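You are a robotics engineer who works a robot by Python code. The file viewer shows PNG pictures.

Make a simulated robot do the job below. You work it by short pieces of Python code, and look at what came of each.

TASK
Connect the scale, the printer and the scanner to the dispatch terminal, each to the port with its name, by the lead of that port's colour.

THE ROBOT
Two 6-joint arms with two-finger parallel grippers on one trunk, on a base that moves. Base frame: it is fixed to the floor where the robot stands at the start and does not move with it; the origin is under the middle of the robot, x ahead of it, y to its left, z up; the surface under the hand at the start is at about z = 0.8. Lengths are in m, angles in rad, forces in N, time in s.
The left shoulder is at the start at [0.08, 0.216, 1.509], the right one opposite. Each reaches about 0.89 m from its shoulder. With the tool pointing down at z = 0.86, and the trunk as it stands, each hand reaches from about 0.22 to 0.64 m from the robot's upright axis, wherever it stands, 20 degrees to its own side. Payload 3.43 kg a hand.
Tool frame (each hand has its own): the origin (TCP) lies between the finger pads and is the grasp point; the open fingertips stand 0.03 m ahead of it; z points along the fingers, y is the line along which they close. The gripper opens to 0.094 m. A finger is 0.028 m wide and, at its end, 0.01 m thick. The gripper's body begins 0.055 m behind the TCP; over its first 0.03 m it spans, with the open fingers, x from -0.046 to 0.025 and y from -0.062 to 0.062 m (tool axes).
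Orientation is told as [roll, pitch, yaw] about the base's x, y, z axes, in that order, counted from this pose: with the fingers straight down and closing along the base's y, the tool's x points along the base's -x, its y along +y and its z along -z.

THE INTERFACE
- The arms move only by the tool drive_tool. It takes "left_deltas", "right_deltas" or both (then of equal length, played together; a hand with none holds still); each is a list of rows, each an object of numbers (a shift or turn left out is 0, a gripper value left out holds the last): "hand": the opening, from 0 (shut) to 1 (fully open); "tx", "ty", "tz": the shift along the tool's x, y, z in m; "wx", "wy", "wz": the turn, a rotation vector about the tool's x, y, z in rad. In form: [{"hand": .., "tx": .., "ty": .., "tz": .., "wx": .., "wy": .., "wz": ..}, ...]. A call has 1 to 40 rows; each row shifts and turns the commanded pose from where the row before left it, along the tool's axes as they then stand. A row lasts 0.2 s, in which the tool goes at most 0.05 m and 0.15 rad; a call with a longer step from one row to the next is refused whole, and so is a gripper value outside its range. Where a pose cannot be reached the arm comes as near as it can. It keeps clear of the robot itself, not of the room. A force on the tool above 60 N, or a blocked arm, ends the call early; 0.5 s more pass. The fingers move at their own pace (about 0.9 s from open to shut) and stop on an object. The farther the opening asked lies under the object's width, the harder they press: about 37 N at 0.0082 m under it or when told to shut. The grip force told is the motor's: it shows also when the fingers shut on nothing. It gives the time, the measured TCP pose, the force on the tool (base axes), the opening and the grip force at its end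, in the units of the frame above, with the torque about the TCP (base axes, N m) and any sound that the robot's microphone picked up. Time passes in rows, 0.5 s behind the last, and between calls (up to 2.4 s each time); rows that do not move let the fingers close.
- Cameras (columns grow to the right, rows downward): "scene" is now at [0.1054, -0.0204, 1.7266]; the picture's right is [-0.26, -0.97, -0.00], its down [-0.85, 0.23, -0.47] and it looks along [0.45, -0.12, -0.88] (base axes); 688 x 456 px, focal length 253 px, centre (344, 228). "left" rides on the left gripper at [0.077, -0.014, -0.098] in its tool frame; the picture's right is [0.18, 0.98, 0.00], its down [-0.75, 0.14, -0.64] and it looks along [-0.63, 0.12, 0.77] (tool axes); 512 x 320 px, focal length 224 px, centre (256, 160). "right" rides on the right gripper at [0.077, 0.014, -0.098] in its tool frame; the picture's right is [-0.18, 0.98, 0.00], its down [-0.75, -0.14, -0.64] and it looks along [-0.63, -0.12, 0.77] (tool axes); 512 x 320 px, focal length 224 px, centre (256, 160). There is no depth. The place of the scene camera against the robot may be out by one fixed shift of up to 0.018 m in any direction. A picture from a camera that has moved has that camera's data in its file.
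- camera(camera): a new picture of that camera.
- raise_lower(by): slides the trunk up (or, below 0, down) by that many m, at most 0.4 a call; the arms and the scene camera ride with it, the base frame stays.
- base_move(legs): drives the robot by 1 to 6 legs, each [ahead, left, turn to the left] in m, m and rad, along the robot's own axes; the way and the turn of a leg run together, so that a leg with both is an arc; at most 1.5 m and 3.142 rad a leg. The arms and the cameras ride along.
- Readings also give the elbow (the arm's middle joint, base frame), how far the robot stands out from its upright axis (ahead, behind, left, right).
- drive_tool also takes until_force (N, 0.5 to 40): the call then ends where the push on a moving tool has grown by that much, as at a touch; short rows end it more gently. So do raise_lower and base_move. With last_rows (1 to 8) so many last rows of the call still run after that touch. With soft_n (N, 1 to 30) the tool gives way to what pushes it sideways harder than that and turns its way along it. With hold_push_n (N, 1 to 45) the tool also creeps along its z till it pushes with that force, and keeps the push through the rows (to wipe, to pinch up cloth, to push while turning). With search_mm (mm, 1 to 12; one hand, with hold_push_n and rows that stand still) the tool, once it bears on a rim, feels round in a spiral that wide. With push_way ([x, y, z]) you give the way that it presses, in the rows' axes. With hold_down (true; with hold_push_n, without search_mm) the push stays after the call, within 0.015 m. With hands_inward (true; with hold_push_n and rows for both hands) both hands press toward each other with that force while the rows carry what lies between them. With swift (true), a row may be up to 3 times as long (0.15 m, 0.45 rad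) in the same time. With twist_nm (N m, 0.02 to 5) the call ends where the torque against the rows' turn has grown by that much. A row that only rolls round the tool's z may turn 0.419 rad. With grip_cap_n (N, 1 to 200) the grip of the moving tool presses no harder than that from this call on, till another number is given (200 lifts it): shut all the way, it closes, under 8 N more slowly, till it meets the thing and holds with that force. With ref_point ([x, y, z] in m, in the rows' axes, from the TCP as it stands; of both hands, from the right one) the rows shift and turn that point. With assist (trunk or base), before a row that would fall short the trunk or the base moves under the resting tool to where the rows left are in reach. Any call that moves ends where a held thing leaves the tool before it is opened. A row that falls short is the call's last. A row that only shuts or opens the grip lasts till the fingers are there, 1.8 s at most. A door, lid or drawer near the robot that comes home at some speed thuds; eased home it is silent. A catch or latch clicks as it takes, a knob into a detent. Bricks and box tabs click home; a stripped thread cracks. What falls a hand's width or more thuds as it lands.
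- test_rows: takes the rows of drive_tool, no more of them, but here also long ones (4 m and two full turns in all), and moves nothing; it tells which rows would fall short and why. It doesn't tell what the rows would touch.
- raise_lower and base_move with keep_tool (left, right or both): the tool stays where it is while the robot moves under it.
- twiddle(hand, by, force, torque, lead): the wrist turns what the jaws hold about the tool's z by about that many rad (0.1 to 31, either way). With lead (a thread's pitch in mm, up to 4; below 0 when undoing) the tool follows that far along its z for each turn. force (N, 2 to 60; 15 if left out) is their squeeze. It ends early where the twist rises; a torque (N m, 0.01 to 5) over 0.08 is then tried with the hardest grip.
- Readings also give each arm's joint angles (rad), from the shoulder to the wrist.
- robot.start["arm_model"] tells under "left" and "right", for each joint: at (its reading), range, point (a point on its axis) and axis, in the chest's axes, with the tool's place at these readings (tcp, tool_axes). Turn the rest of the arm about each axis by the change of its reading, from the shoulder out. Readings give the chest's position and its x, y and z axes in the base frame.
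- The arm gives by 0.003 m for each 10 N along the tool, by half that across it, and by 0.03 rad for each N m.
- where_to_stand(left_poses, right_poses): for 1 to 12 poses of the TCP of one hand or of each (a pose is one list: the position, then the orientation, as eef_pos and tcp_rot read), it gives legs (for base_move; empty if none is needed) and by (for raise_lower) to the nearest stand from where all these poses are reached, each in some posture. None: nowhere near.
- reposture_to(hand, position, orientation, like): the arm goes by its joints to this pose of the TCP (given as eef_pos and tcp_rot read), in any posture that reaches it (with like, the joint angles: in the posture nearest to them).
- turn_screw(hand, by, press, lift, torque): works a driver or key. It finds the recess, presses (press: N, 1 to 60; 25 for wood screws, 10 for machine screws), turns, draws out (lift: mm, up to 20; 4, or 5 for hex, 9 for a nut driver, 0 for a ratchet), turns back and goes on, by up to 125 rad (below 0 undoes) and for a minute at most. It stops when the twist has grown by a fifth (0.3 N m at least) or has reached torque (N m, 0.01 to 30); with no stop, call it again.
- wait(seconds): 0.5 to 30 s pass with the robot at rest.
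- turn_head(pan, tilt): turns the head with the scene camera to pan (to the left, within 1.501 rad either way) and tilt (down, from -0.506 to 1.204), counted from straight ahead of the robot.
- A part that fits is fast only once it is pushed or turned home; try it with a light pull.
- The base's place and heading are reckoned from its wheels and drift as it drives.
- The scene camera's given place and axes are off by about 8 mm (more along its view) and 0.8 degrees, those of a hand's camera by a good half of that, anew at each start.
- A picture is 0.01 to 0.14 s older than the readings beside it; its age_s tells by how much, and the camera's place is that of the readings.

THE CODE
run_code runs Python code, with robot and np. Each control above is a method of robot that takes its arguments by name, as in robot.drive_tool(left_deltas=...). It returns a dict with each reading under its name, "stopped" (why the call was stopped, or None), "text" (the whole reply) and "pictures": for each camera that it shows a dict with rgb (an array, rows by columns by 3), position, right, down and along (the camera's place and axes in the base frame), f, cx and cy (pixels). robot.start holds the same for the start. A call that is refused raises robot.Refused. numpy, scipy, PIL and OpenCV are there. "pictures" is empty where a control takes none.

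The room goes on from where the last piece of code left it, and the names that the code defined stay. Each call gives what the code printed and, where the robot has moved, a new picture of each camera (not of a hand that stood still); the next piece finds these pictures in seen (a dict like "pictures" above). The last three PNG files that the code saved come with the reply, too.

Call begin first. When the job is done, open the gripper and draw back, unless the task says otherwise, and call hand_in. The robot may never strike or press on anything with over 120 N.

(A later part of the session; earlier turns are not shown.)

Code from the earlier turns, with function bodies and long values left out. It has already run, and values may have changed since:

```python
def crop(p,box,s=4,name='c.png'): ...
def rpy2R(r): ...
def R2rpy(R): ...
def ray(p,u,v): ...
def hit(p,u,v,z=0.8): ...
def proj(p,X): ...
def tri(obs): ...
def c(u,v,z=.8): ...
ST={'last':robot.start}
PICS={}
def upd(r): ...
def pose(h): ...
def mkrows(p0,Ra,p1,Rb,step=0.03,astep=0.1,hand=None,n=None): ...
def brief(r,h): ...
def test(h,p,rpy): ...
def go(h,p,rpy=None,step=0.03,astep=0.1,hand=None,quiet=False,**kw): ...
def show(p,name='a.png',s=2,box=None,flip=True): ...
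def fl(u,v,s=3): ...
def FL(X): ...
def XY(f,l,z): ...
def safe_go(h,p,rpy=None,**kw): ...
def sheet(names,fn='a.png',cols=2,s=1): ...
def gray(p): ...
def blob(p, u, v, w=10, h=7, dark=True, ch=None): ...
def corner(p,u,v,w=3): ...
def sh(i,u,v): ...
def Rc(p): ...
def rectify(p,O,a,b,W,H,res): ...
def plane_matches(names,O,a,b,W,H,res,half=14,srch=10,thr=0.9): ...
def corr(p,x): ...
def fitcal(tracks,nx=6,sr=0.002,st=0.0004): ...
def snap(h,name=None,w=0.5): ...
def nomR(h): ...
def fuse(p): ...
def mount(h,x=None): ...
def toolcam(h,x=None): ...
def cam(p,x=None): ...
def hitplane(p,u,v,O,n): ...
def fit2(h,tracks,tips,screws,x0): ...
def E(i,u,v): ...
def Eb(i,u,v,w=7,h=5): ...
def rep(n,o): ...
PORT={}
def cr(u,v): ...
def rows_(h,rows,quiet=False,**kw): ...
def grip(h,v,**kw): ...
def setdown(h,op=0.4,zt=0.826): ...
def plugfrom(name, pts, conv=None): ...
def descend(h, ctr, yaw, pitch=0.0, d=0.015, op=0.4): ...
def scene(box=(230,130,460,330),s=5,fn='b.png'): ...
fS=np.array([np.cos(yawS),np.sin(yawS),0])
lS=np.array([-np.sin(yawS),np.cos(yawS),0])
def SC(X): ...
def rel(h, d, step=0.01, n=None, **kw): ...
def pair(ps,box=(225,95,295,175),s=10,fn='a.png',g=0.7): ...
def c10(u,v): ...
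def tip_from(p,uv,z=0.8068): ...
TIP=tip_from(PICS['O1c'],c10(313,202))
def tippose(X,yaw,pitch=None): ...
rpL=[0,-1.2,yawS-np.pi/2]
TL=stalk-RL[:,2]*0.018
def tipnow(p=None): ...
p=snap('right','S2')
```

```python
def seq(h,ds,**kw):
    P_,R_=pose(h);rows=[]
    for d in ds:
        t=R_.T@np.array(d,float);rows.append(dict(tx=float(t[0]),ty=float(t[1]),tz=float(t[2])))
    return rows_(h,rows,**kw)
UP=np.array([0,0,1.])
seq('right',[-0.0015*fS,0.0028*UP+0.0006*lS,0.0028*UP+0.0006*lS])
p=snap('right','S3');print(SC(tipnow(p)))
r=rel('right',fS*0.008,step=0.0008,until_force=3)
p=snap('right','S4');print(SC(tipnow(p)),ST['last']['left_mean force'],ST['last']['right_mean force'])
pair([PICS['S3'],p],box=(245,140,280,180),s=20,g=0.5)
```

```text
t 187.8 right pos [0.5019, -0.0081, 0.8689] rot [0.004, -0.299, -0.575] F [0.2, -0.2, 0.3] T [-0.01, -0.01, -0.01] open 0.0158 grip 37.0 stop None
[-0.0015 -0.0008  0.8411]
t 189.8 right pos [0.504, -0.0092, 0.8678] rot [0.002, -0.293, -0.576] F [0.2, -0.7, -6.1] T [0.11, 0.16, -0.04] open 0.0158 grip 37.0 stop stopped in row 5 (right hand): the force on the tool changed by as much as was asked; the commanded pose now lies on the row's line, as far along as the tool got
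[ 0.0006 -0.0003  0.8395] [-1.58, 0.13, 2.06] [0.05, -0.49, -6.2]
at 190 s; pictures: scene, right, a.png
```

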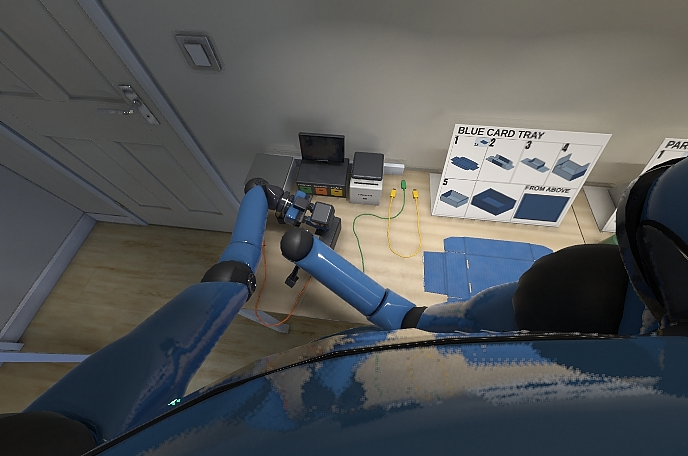

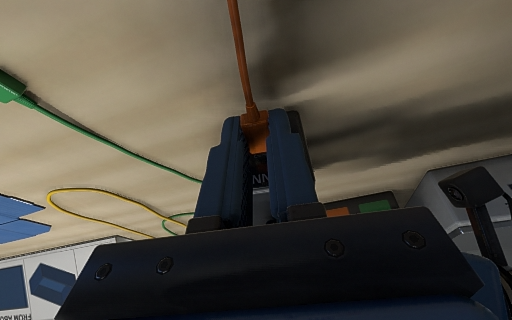

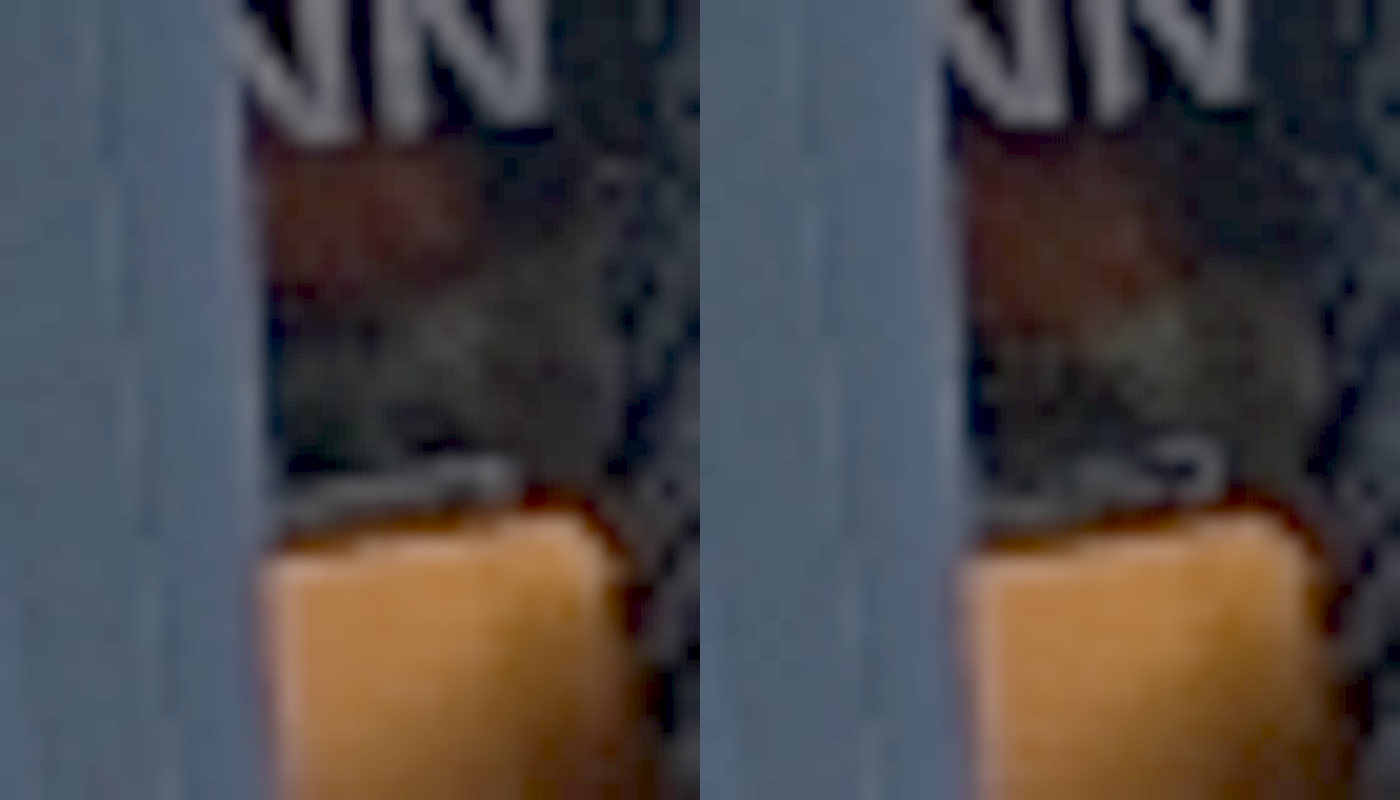

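```python
def stat(h,fw,name=None,O=None):
    p=snap(h,name);F=np.array(ST['last'][h+'_mean force']);lw=np.cross(UP,fw);X=tipnow(p)-O
    print('tip (in,left,up) mm',np.round([1e3*X@fw,1e3*X@lw,1e3*X[2]],1),'F (fw,left,up)',np.round([F@fw,F@lw,F[2]],1),'T',ST['last'][h+'_wrist_torque'],'| other',ST['last'][('left' if h=='right' else 'right')+'_mean force'])
    return p,np.array([F@fw,F@lw,F[2]])
rel('right',-0.0011*UP,quiet=True)
stat('right',fS,O=PORT['scanner'])
r=rel('right',fS*0.005,step=0.0007,until_force=5);print(r['text'][-300:])
p,F=stat('right',fS,'S5',PORT['scanner'])
pair([PICS['S4'],p],box=(245,140,280,180),s=20,g=0.5)
```

```text
tip (in,left,up) mm [ 0.3 -0.7 -0.8] F (fw,left,up) [-0.5 -0.7 -3.6] T [0.08, 0.09, -0.03] | other [-1.78, 0.49, 1.18]
t 193.3 right pos [0.5042, -0.0092, 0.8697] rot [0.001, -0.288, -0.575] F [0.1, 0.3, -3.4] T [0.06, 0.06, 0.02] open 0.0158 grip 36.6 stop stopped in row 8 (right hand): the force on the tool changed by as much as was asked; the commanded pose now lies on the row's line, as far along as the tool got
tion: [0.0985, 0.0001, 1.3654]
chest axes: [[1.0, -0.003, 0.0], [0.003, 1.0, -0.0002], [0.0, 0.0002, 1.0]]
head pan, tilt: [-0.264, 1.082]
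stopped in row 8 (right hand): the force on the tool changed by as much as was asked; the commanded pose now lies on the row's line, as far along as the tool got
tip (in,left,up) mm [ 1.6 -0.6  0.4] F (fw,left,up) [-0.6  0.5 -3.1] T [0.12, 0.1, 0.09] | other [-1.22, 0.42, 1.64]
at 194 s; pictures: scene, a.png
```

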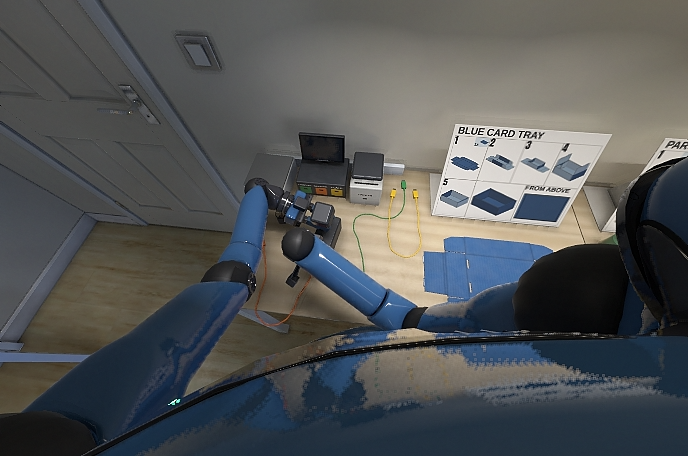

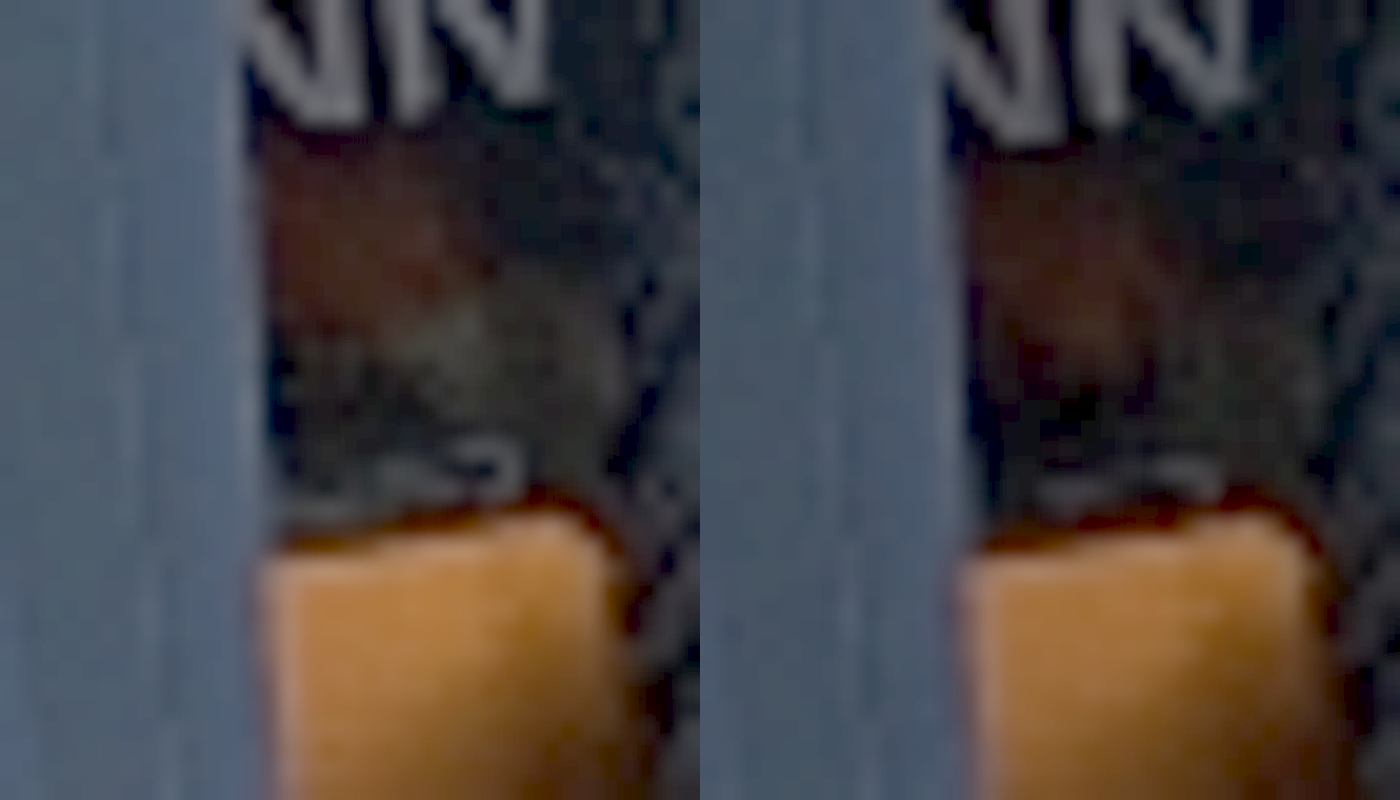

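```python
def push_in(h,fw,O,steps=14,fmax=18,st=0.001,F=None):
    lw=np.cross(UP,fw)
    if F is None: _,F=stat(h,fw,O=O)
    for i in range(steps):
        c=np.clip(F[1:]*0.00022,-0.0008,0.0008)*(abs(F[1:])>0.8)
        r=rel(h,fw*st+lw*c[0]+UP*c[1],n=1,quiet=True)
        for k in r:
            if 'sound' in k or 'heard' in k: print(k,r[k])
        if r['stopped']: print(r['stopped']);break
        p,F=stat(h,fw,O=O)
        if -F[0]>fmax: break
    return p,F
p,F=push_in('right',fS,PORT['scanner'],steps=10,fmax=16,F=F)
pair([PICS['S5'],p],box=(235,110,290,200),s=10,g=0.5)
```

```text
tip (in,left,up) mm [ 1.2 -0.7  0.1] F (fw,left,up) [-3.3 -0.5  0. ] T [0.04, 0.06, -0.01] | other [0.06, -0.05, 0.31]
tip (in,left,up) mm [ 1.2 -0.7  0.1] F (fw,left,up) [-4.  -0.2 -0.1] T [0.04, 0.09, -0.03] | other [0.46, 0.04, 0.43]
tip (in,left,up) mm [ 0.8 -1.   0. ] F (fw,left,up) [-6.2  0.3 -0.1] T [0.11, 0.13, 0.03] | other [1.28, -0.97, -0.24]
tip (in,left,up) mm [ 2.5 -1.9 -1.1] F (fw,left,up) [-6.6  0.2  0.1] T [0.11, 0.16, 0.01] | other [1.13, -1.02, 0.27]
tip (in,left,up) mm [ 2.9 -2.  -1. ] F (fw,left,up) [-7.6  0.4  0.4] T [0.1, 0.16, 0.0] | other [1.15, -1.17, 0.29]
tip (in,left,up) mm [ 3.6 -1.  -0.4] F (fw,left,up) [-9.8 -0.3 -1.1] T [0.17, 0.29, 0.01] | other [2.07, -1.33, 0.09]
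tip (in,left,up) mm [ 3.9 -1.1 -1. ] F (fw,left,up) [-11.1  -1.1   0.9] T [0.13, 0.24, 0.05] | other [2.74, -1.84, 0.3]
tip (in,left,up) mm [ 6.  -1.  -1.4] F (fw,left,up) [-8.5  0.4  0.2] T [0.16, 0.15, -0.03] | other [1.73, -1.33, -0.07]
heard snap
tip (in,left,up) mm [ 6.8 -1.3 -1. ] F (fw,left,up) [-8.9 -0.3  1.2] T [0.15, 0.15, -0.02] | other [1.94, -1.78, 0.15]
tip (in,left,up) mm [ 8.5 -1.3 -1.5] F (fw,left,up) [-8.4  0.6 -1.7] T [0.21, 0.21, -0.02] | other [1.64, -1.39, 0.24]
at 203 s; pictures: scene, right, a.png
```

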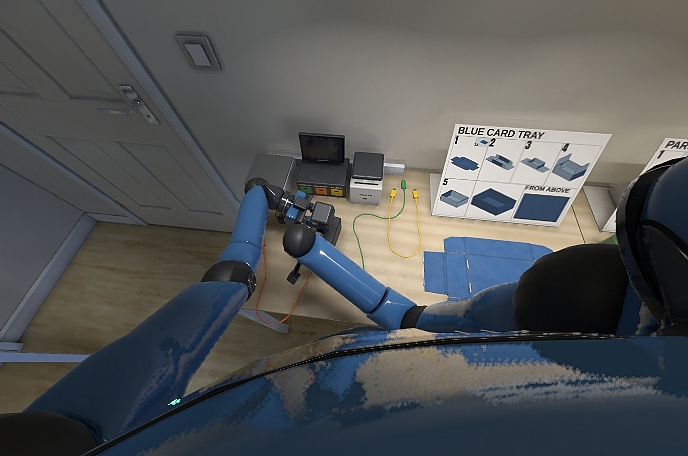

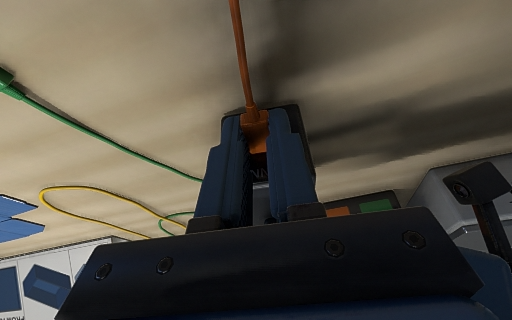

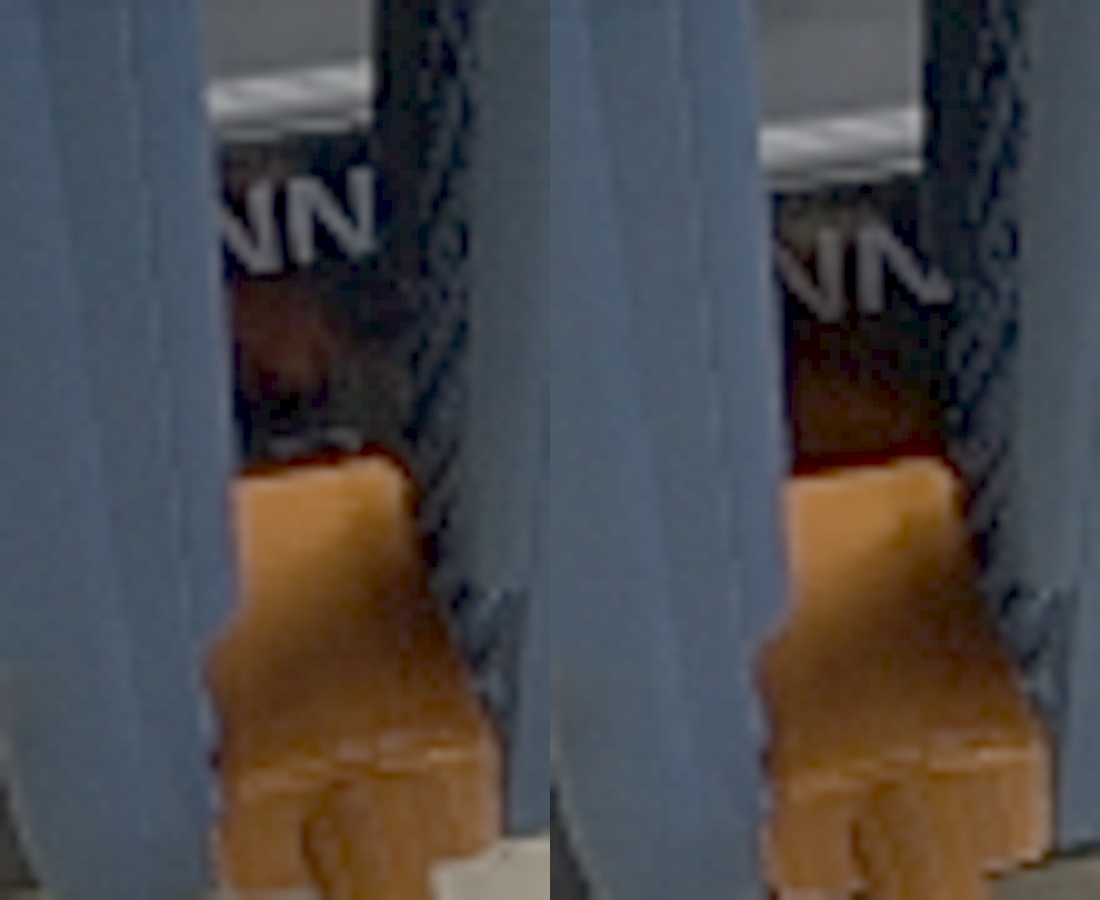

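```python
p,F=push_in('right',fS,PORT['scanner'],steps=6,fmax=15,F=F)
PICS['S6']=p
pair([PICS['S5'],p],box=(235,110,290,200),s=10,g=0.5)
```

```text
tip (in,left,up) mm [ 8.6 -0.3 -1.3] F (fw,left,up) [-12.1   0.   -0.8] T [0.18, 0.28, -0.04] | other [3.84, -2.52, -0.13]
tip (in,left,up) mm [ 9.5 -1.2 -1.8] F (fw,left,up) [-13.    1.1  -1.4] T [0.18, 0.27, -0.01] | other [5.11, -3.48, 0.6]
tip (in,left,up) mm [ 9.  -1.  -0.9] F (fw,left,up) [-16.7  -1.4   1.7] T [0.13, 0.32, -0.07] | other [7.64, -3.78, -0.1]
at 206 s; pictures: scene, a.png
```

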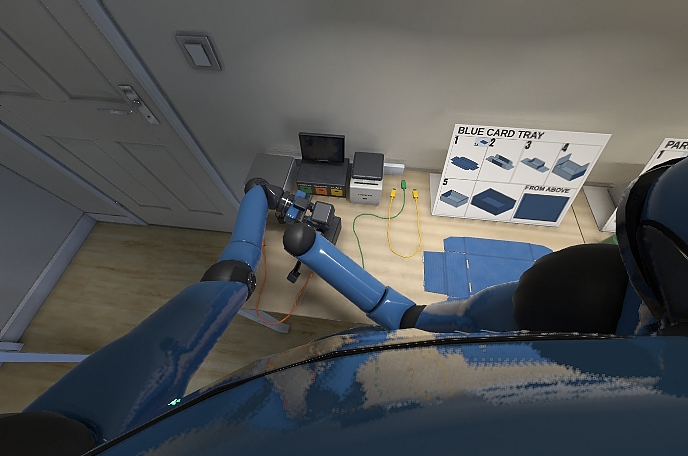

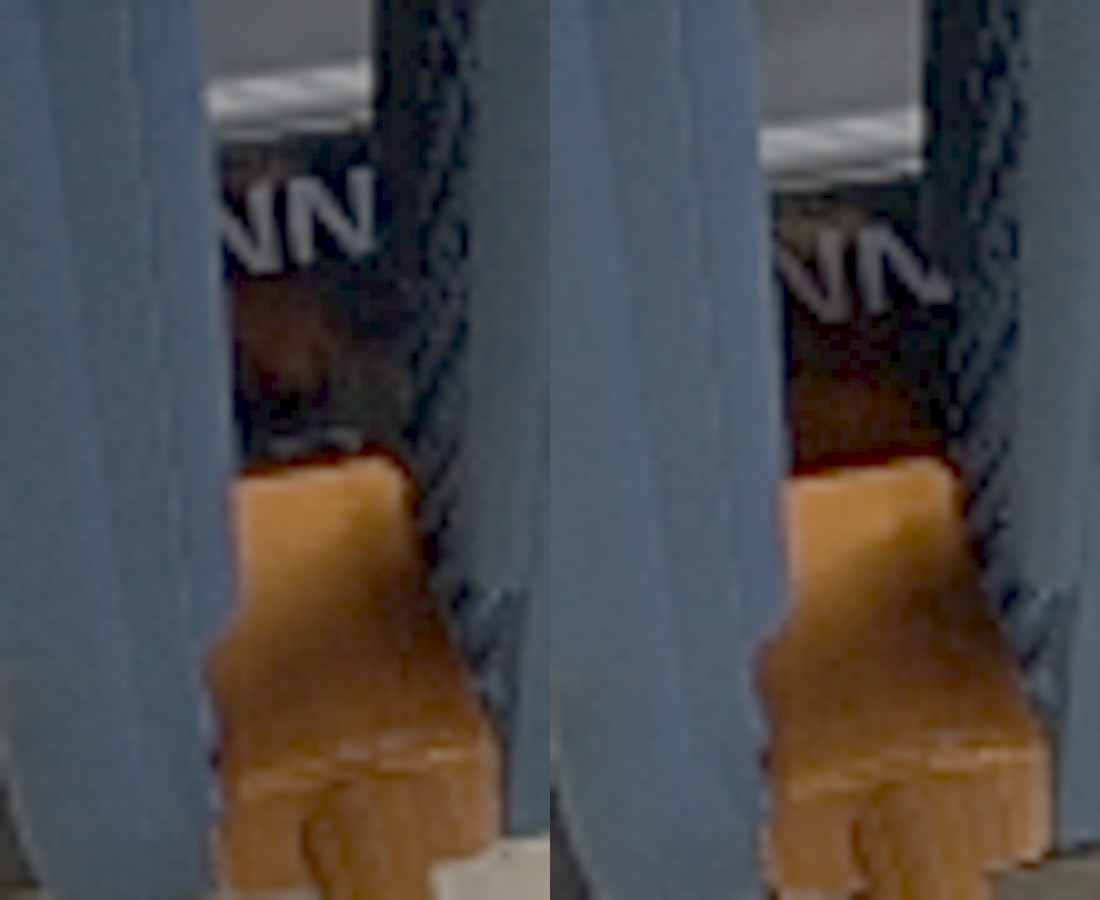

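```python
def servo_force(h,fw,O,target,n=8,F=None,tol=1.0):
    # target: wanted axial force on the tool (negative = pushing)
    lw=np.cross(UP,fw)
    if F is None: p,F=stat(h,fw,O=O)
    for i in range(n):
        e=F-np.array([target,0,0])
        if abs(e[0])<tol and np.abs(e[1:]).max()<1.6: break
        c=np.clip(e*[0.00028,0.0002,0.0002],[-0.002,-.0008,-.0008],[0.0015,.0008,.0008])
        r=rel(h,fw*c[0]+lw*c[1]+UP*c[2],n=1,quiet=True)
        if r.get('heard'): print('heard',r['heard'])
        p,F=stat(h,fw,O=O)
    return F
F=servo_force('right',fS,PORT['scanner'],2.5,F=F)
p1=snap('right',w=0)
F=servo_force('right',fS,PORT['scanner'],-12,F=F,tol=1.5)
F=servo_force('right',fS,PORT['scanner'],-1.5,F=F,tol=1.5)
p2=snap('right',w=0)
pair([PICS['S6'],p1,p2],box=(240,110,285,200),s=10,g=0.5)
```

```text
tip (in,left,up) mm [ 9. -1. -1.] F (fw,left,up) [-14.9  -0.3  -0.9] T [0.16, 0.29, -0.03] | other [5.69, -3.42, 0.09]
tip (in,left,up) mm [ 9.1 -0.9 -0.9] F (fw,left,up) [-9.4 -1.4  1.1] T [0.04, 0.18, -0.06] | other [5.37, -2.8, -0.34]
tip (in,left,up) mm [ 9.2 -1.4 -1. ] F (fw,left,up) [-1.9 -0.7  0.7] T [-0.01, 0.01, 0.0] | other [2.52, -1.61, 0.77]
tip (in,left,up) mm [ 9.7 -1.2 -0.7] F (fw,left,up) [ 1.9 -2.1  1. ] T [-0.06, -0.07, -0.03] | other [2.68, -0.15, 1.42]
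tip (in,left,up) mm [ 9.7 -1.2 -0.9] F (fw,left,up) [3.8 0.1 1.1] T [-0.06, -0.13, 0.05] | other [1.61, -1.44, 2.51]
tip (in,left,up) mm [ 9.7 -1.2 -0.9] F (fw,left,up) [3.9 0.9 0.7] T [-0.07, -0.09, 0.0] | other [1.97, -0.76, 2.43]
tip (in,left,up) mm [ 9.7 -1.2 -0.9] F (fw,left,up) [4.  0.6 0.8] T [-0.08, -0.12, 0.03] | other [1.82, -0.88, 2.76]
tip (in,left,up) mm [ 9.2 -1.3 -1.5] F (fw,left,up) [ 1.7  0.9 -1.2] T [0.0, -0.06, 0.03] | other [2.27, -1.94, 2.42]
tip (in,left,up) mm [ 8.9 -1.7 -1.2] F (fw,left,up) [ 0.9  1.1 -1.4] T [0.05, 0.05, -0.01] | other [2.43, -1.6, 2.28]
tip (in,left,up) mm [ 9.8 -0.9 -1.1] F (fw,left,up) [-3.9 -0.7 -1.8] T [0.04, 0.13, 0.03] | other [4.0, -2.6, 0.88]
tip (in,left,up) mm [ 9.4 -1.1 -1.5] F (fw,left,up) [-7.   0.4 -1.6] T [0.14, 0.18, -0.03] | other [4.41, -3.03, 0.55]
tip (in,left,up) mm [ 8.5 -1.9 -1.4] F (fw,left,up) [-12.    1.3  -1.8] T [0.19, 0.25, -0.06] | other [5.79, -3.83, 0.19]
tip (in,left,up) mm [ 9.7 -1.1 -1.1] F (fw,left,up) [-12.5  -0.6   0.6] T [0.15, 0.24, -0.07] | other [6.15, -3.26, -0.22]
tip (in,left,up) mm [ 9.3 -1.6 -0.8] F (fw,left,up) [-7.7  0.5  0.3] T [0.13, 0.12, 0.0] | other [4.87, -2.57, 0.63]
tip (in,left,up) mm [ 9.4 -0.9 -1.4] F (fw,left,up) [-4.2 -0.6 -1.9] T [0.03, 0.1, 0.0] | other [3.25, -1.72, 1.58]
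tip (in,left,up) mm [ 9.  -1.7 -0.9] F (fw,left,up) [-2.7 -2.6 -1.1] T [-0.03, 0.14, -0.1] | other [3.85, -1.01, 1.02]
tip (in,left,up) mm [ 8.8 -1.4 -1.2] F (fw,left,up) [-1.2 -0.8  0.7] T [-0.01, 0.03, -0.03] | other [3.34, -1.69, 1.2]
at 221 s; pictures: scene, a.png
```

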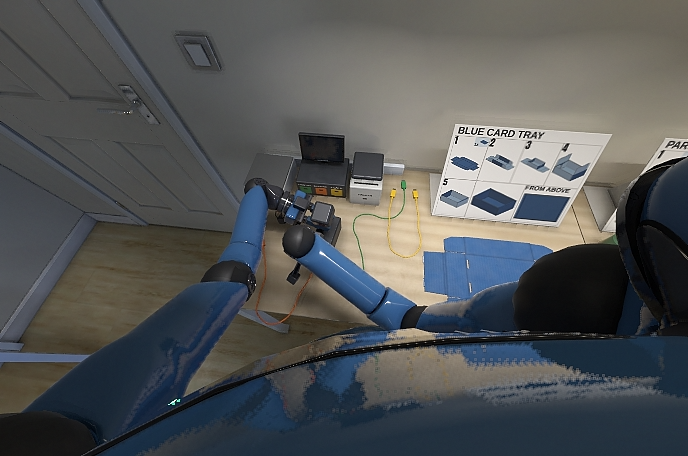

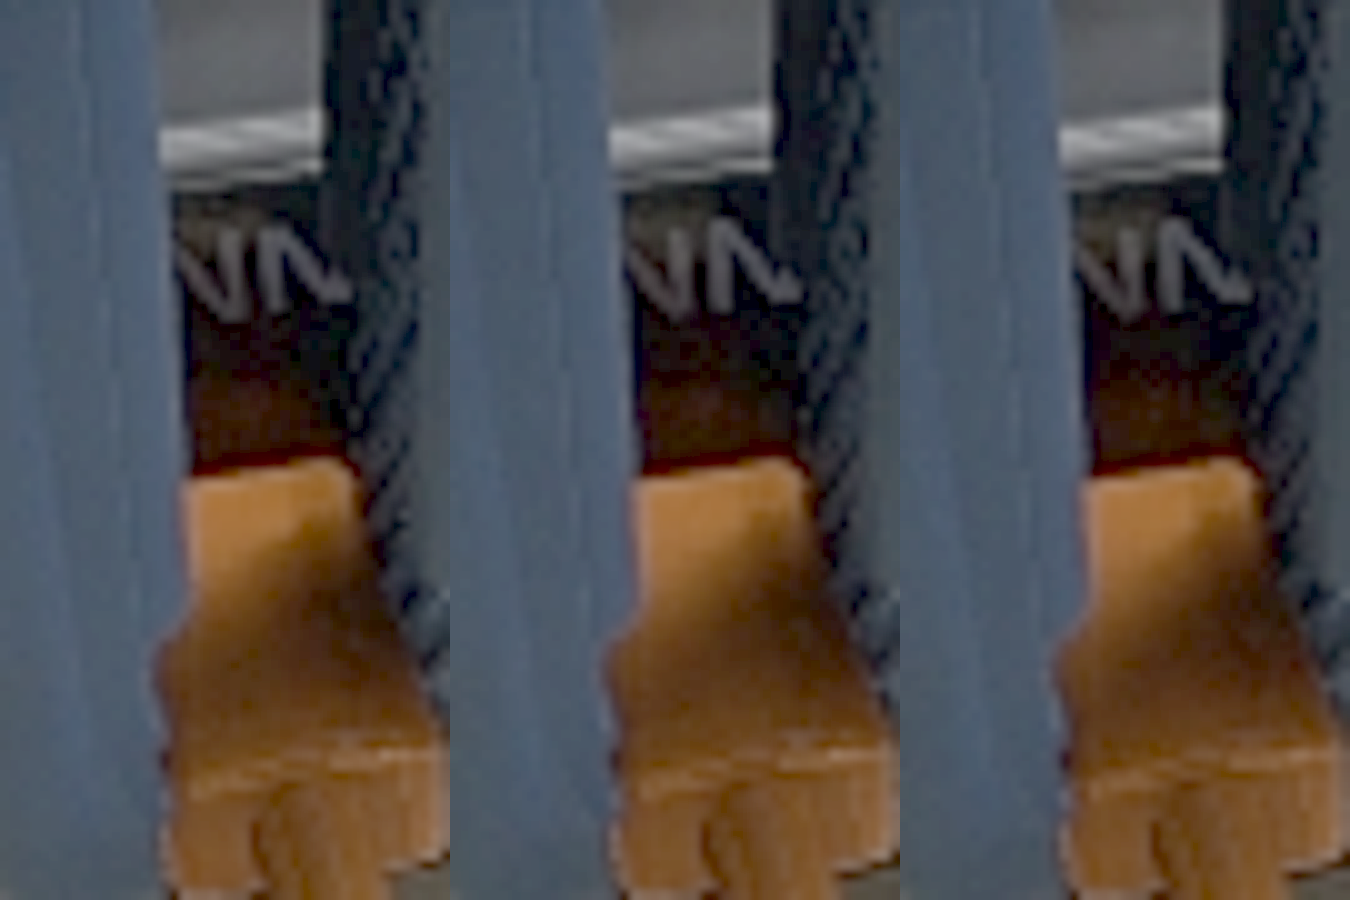

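```python
grip('right',0.38)
rel('right',-0.008*fS+0.012*UP,step=0.005)
rel('right',-0.04*fS+0.02*UP,step=0.012)
grip('left',0.6)
P_,R_=pose('left');rel('left',-R_[:,2]*0.07,step=0.012)
p=snap('right','S7');show(p,'a.png',6,(160,60,400,220))
p=snap('left','LS2');show(p,'c.png',3);scene();
```

```text
t 222.3 right pos [0.5109, -0.0154, 0.867] rot [0.003, -0.295, -0.574] F [-0.1, 0.4, 0.2] T [0.0, -0.02, 0.01] open 0.0357 grip 0.0 stop None
t 223.2 right pos [0.5039, -0.0111, 0.8791] rot [0.006, -0.296, -0.575] F [-0.2, 0.3, 0.2] T [0.01, 0.0, 0.01] open 0.0357 grip 0.0 stop None
t 224.4 right pos [0.4717, 0.0117, 0.8989] rot [0.006, -0.296, -0.573] F [-0.7, -0.3, -0.2] T [-0.02, 0.0, 0.0] open 0.0357 grip 0.0 stop None
t 225.3 left pos [0.5939, -0.0513, 0.9027] rot [-0.002, -1.196, -2.146] F [-0.4, -0.1, -0.2] T [0.01, 0.03, 0.0] open 0.0559 grip 0.0 stop None
t 226.9 left pos [0.6305, 0.0049, 0.9298] rot [0.0, -1.196, -2.148] F [-0.4, 0.9, 0.4] T [0.02, -0.01, -0.03] open 0.0559 grip 0.0 stop None
at 228 s; pictures: scene, right, left, a.png, c.png, b.png
```

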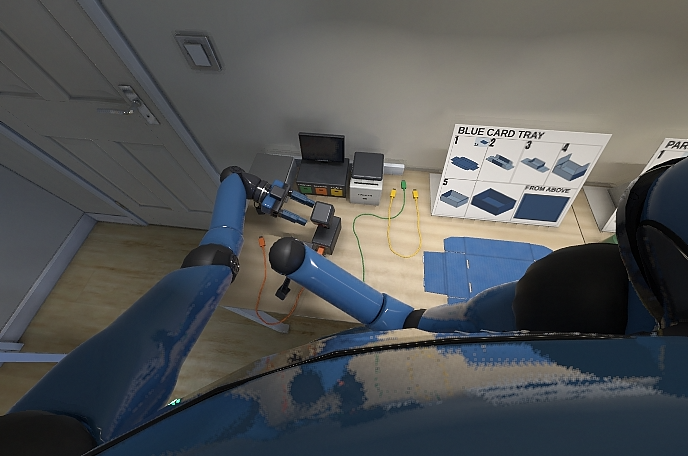

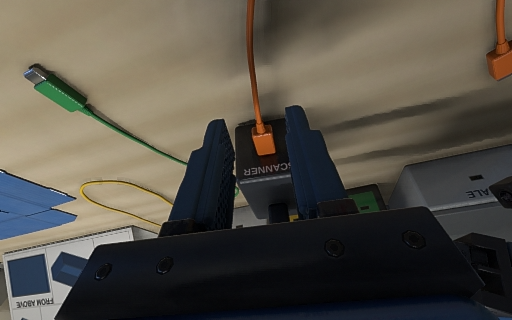

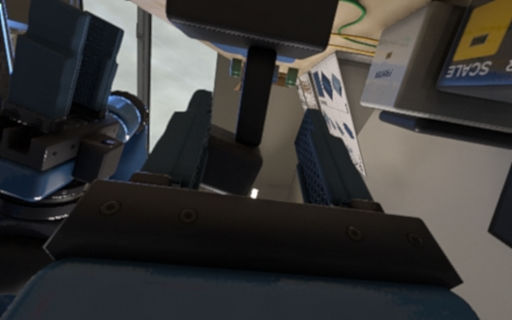

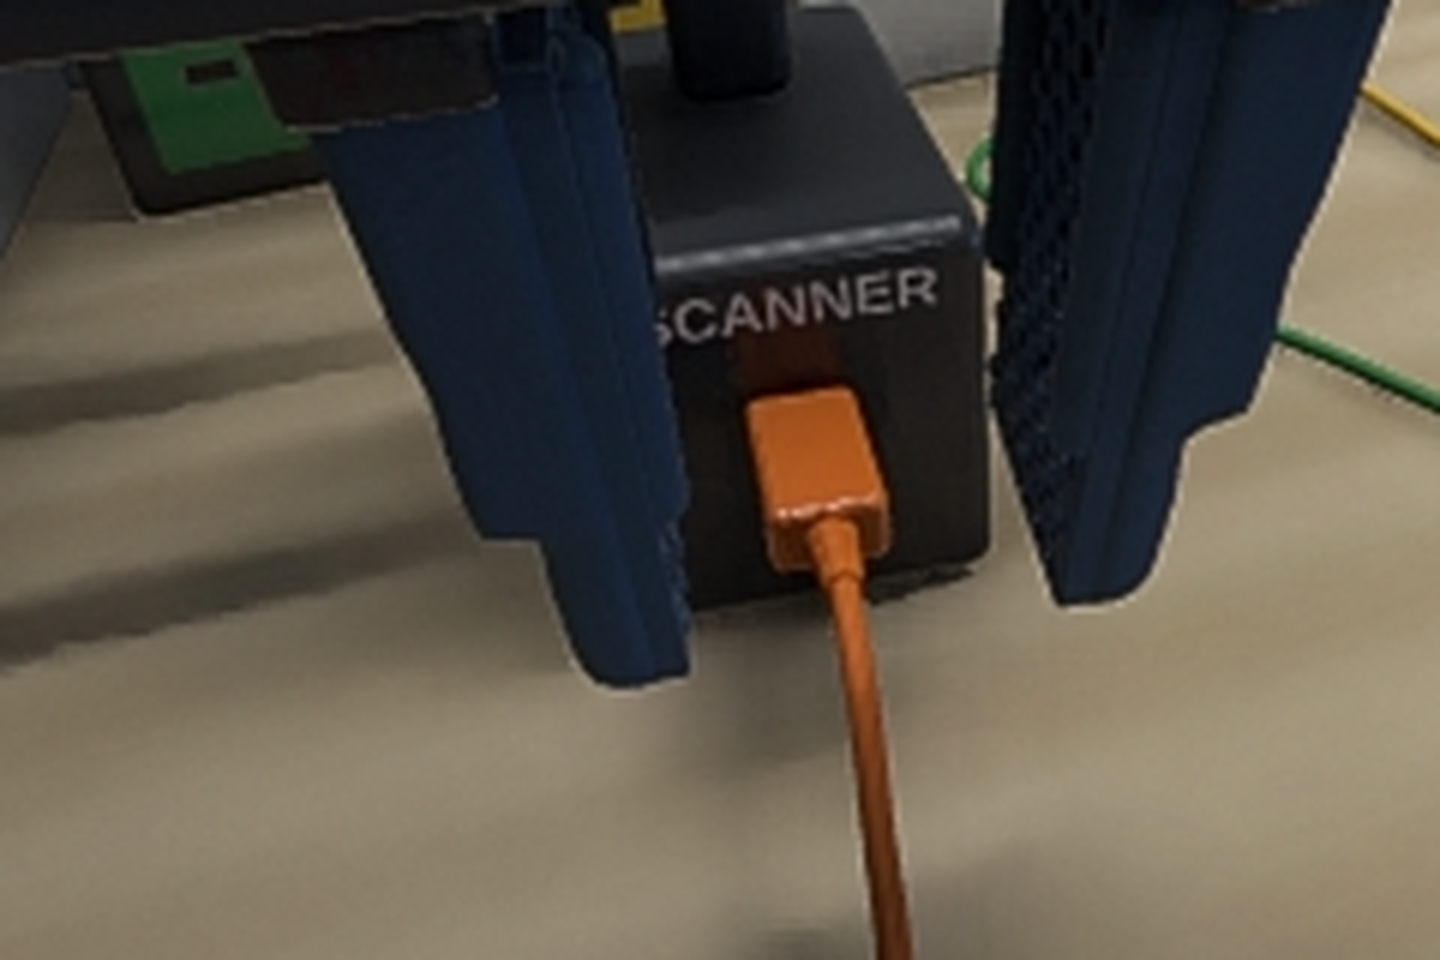

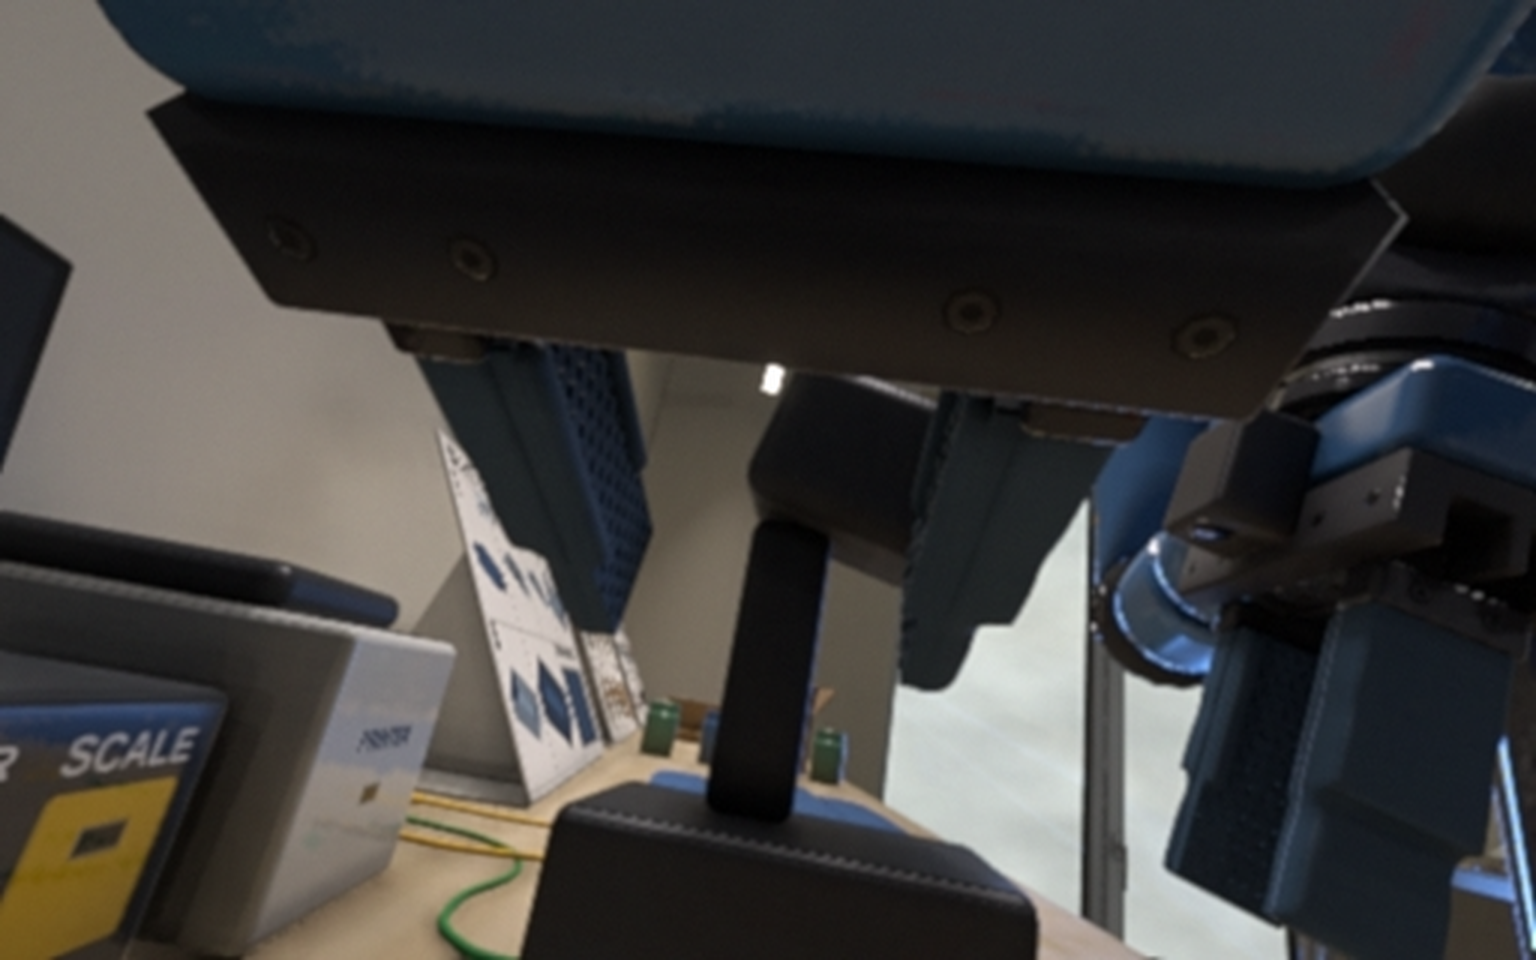

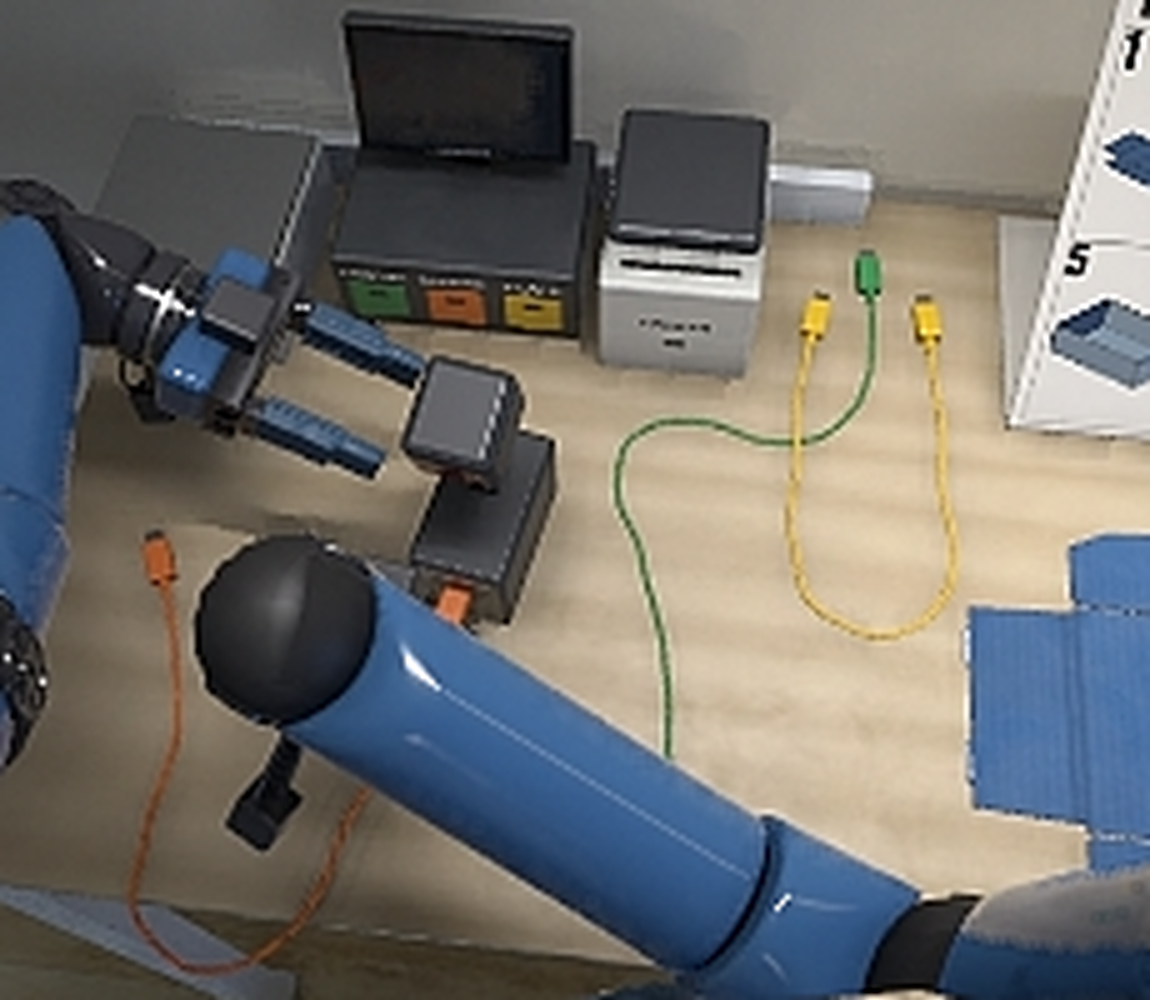

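```python
safe_go('left',[0.65,0.12,1.0],[0,-1.1,-1.8],step=0.025)
safe_go('left',[0.64,0.32,1.02],[0,-0.9,-1.0])
safe_go('left',[0.52,0.55,1.02],[0,-0.6,0.3])
safe_go('right',XY(0.45,0.30,0.90),[0,-0.15,-0.4],hand=0.45)
safe_go('right',XY(0.495,0.385,0.868),[0,0.0,-0.15])
p=snap('right','O2a');show(p,'a.png',6,(160,20,400,180));print(ST['last']['right_elbow'],ST['last']['chest position'])
```

```text
t 229.6 left pos [0.6493, 0.1204, 1.0017] rot [-0.003, -1.096, -1.794] F [0.5, 0.1, -0.1] T [0.01, 0.01, 0.01] open 0.0559 grip 0.0 stop None
t 231.9 left pos [0.6389, 0.3172, 1.0152] rot [-0.001, -0.904, -0.997] F [0.1, -0.8, -0.5] T [-0.01, -0.03, 0.02] open 0.0559 grip 0.0 stop None
t 235.2 left pos [0.5206, 0.5522, 1.0212] rot [-0.007, -0.599, 0.3] F [0.6, 0.0, 0.2] T [0.04, -0.02, 0.0] open 0.0559 grip 0.1 stop None
t 236.6 right pos [0.5284, 0.1093, 0.901] rot [-0.005, -0.154, -0.405] F [0.3, -0.7, 0.3] T [0.0, 0.04, 0.01] open 0.0429 grip 0.0 stop None
t 237.9 right pos [0.6043, 0.1705, 0.867] rot [0.006, 0.0, -0.145] F [-0.6, -0.3, 0.3] T [0.0, -0.02, 0.04] open 0.0429 grip 0.0 stop None
[0.371, -0.0411, 1.1065] [0.0979, -0.0007, 1.3643]
at 238 s; pictures: scene, right, left, a.png
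```

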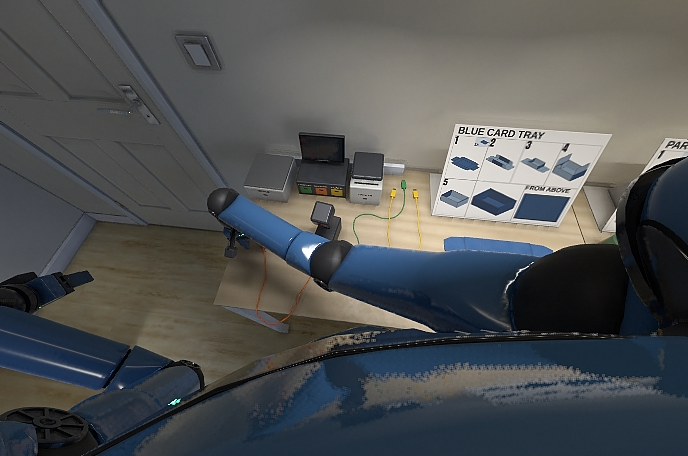

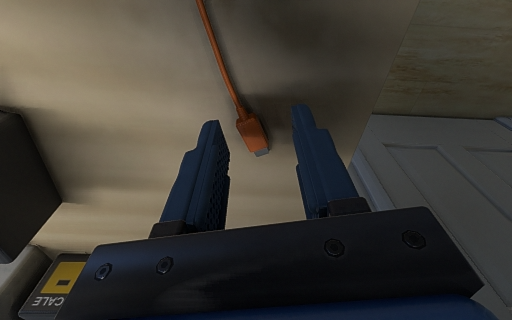

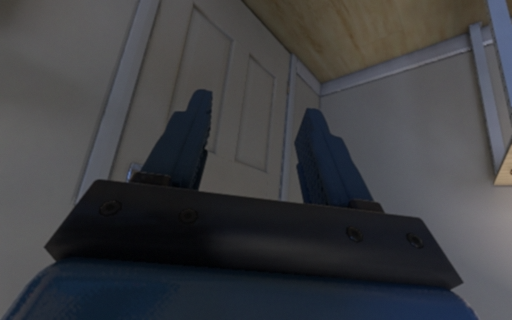

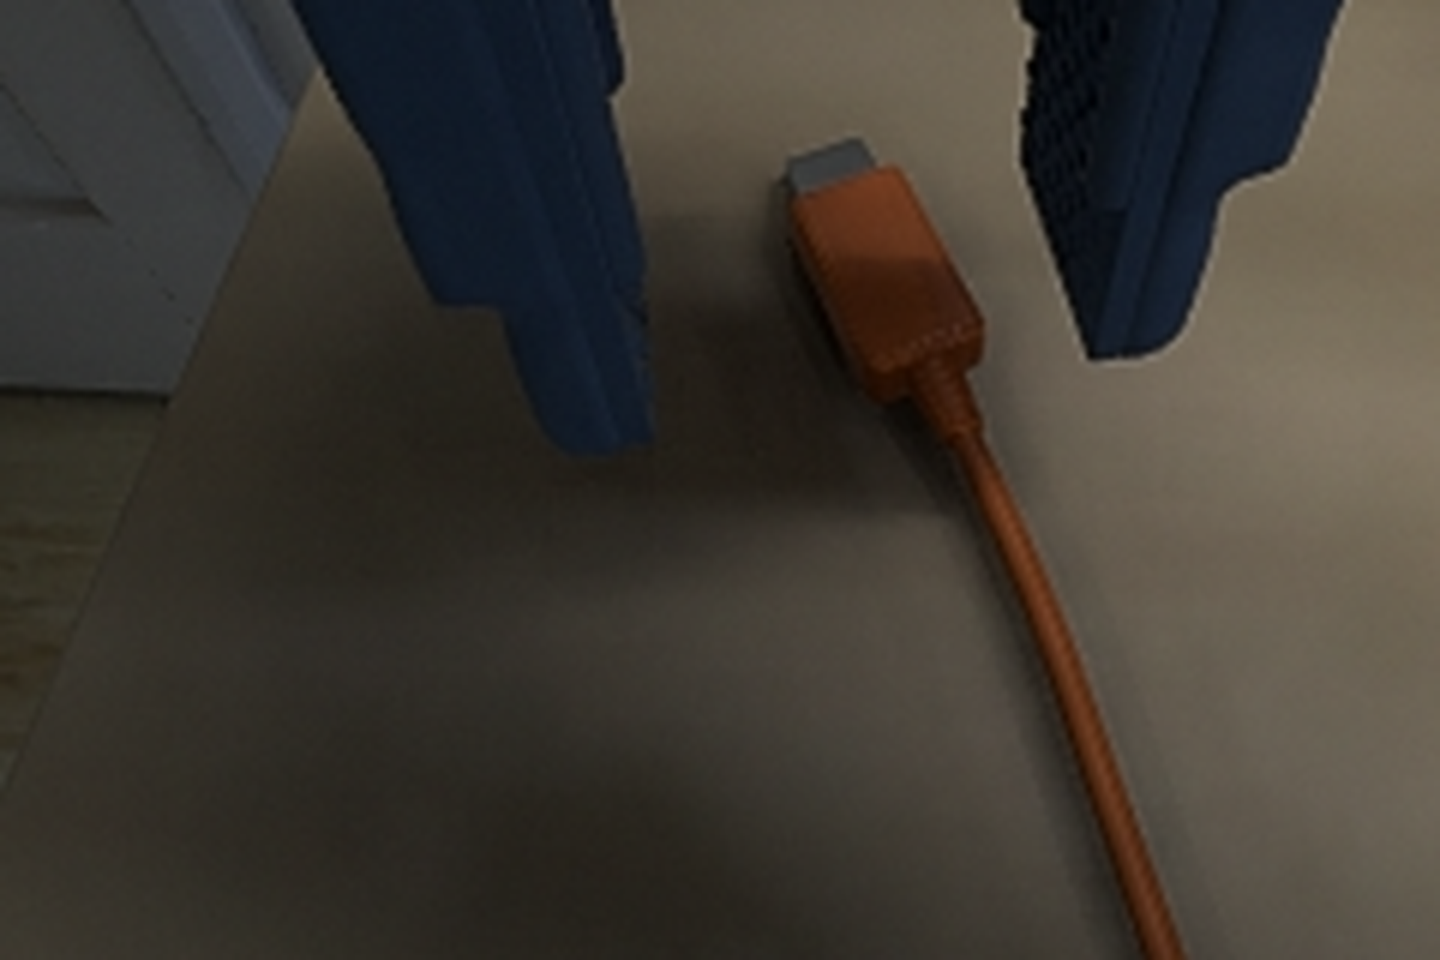

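```python
ctr,yaw=plugfrom('O2a',[(792,199),(897,166),(877,369),(983,325)])
T=descend('right',ctr,yaw,pitch=0.04,d=0.0215)
p=snap('right','O2b');show(p,'a.png',6,(160,60,400,220));print(ST['last']['right_joint angles'],ST['last']['chest position'])
```

```text
ctr [0.6252 0.1596 0.809 ] [0.5195 0.3827 0.809 ] yaw 0.061350724379120064 len 0.028545320434541735 wid 0.015647818360194462 0.015011215602247
t 242.6 right pos [0.6204, 0.16, 0.8309] rot [0.001, 0.041, 0.063] F [-0.2, 0.2, 1.2] T [0.01, 0.0, 0.01] open 0.0378 grip 0.0 stop stopped in row 6 (right hand): the force on the tool changed by as much as was asked; the commanded pose now lies on the row's line, as far along as the tool got
target [0.6198 0.1593 0.8305]
[-0.698, 0.791, 0.0, 0.572, 0.024, -1.398, 0.628] [0.0973, -0.0011, 1.3643]
at 243 s; pictures: scene, right, a.png
```

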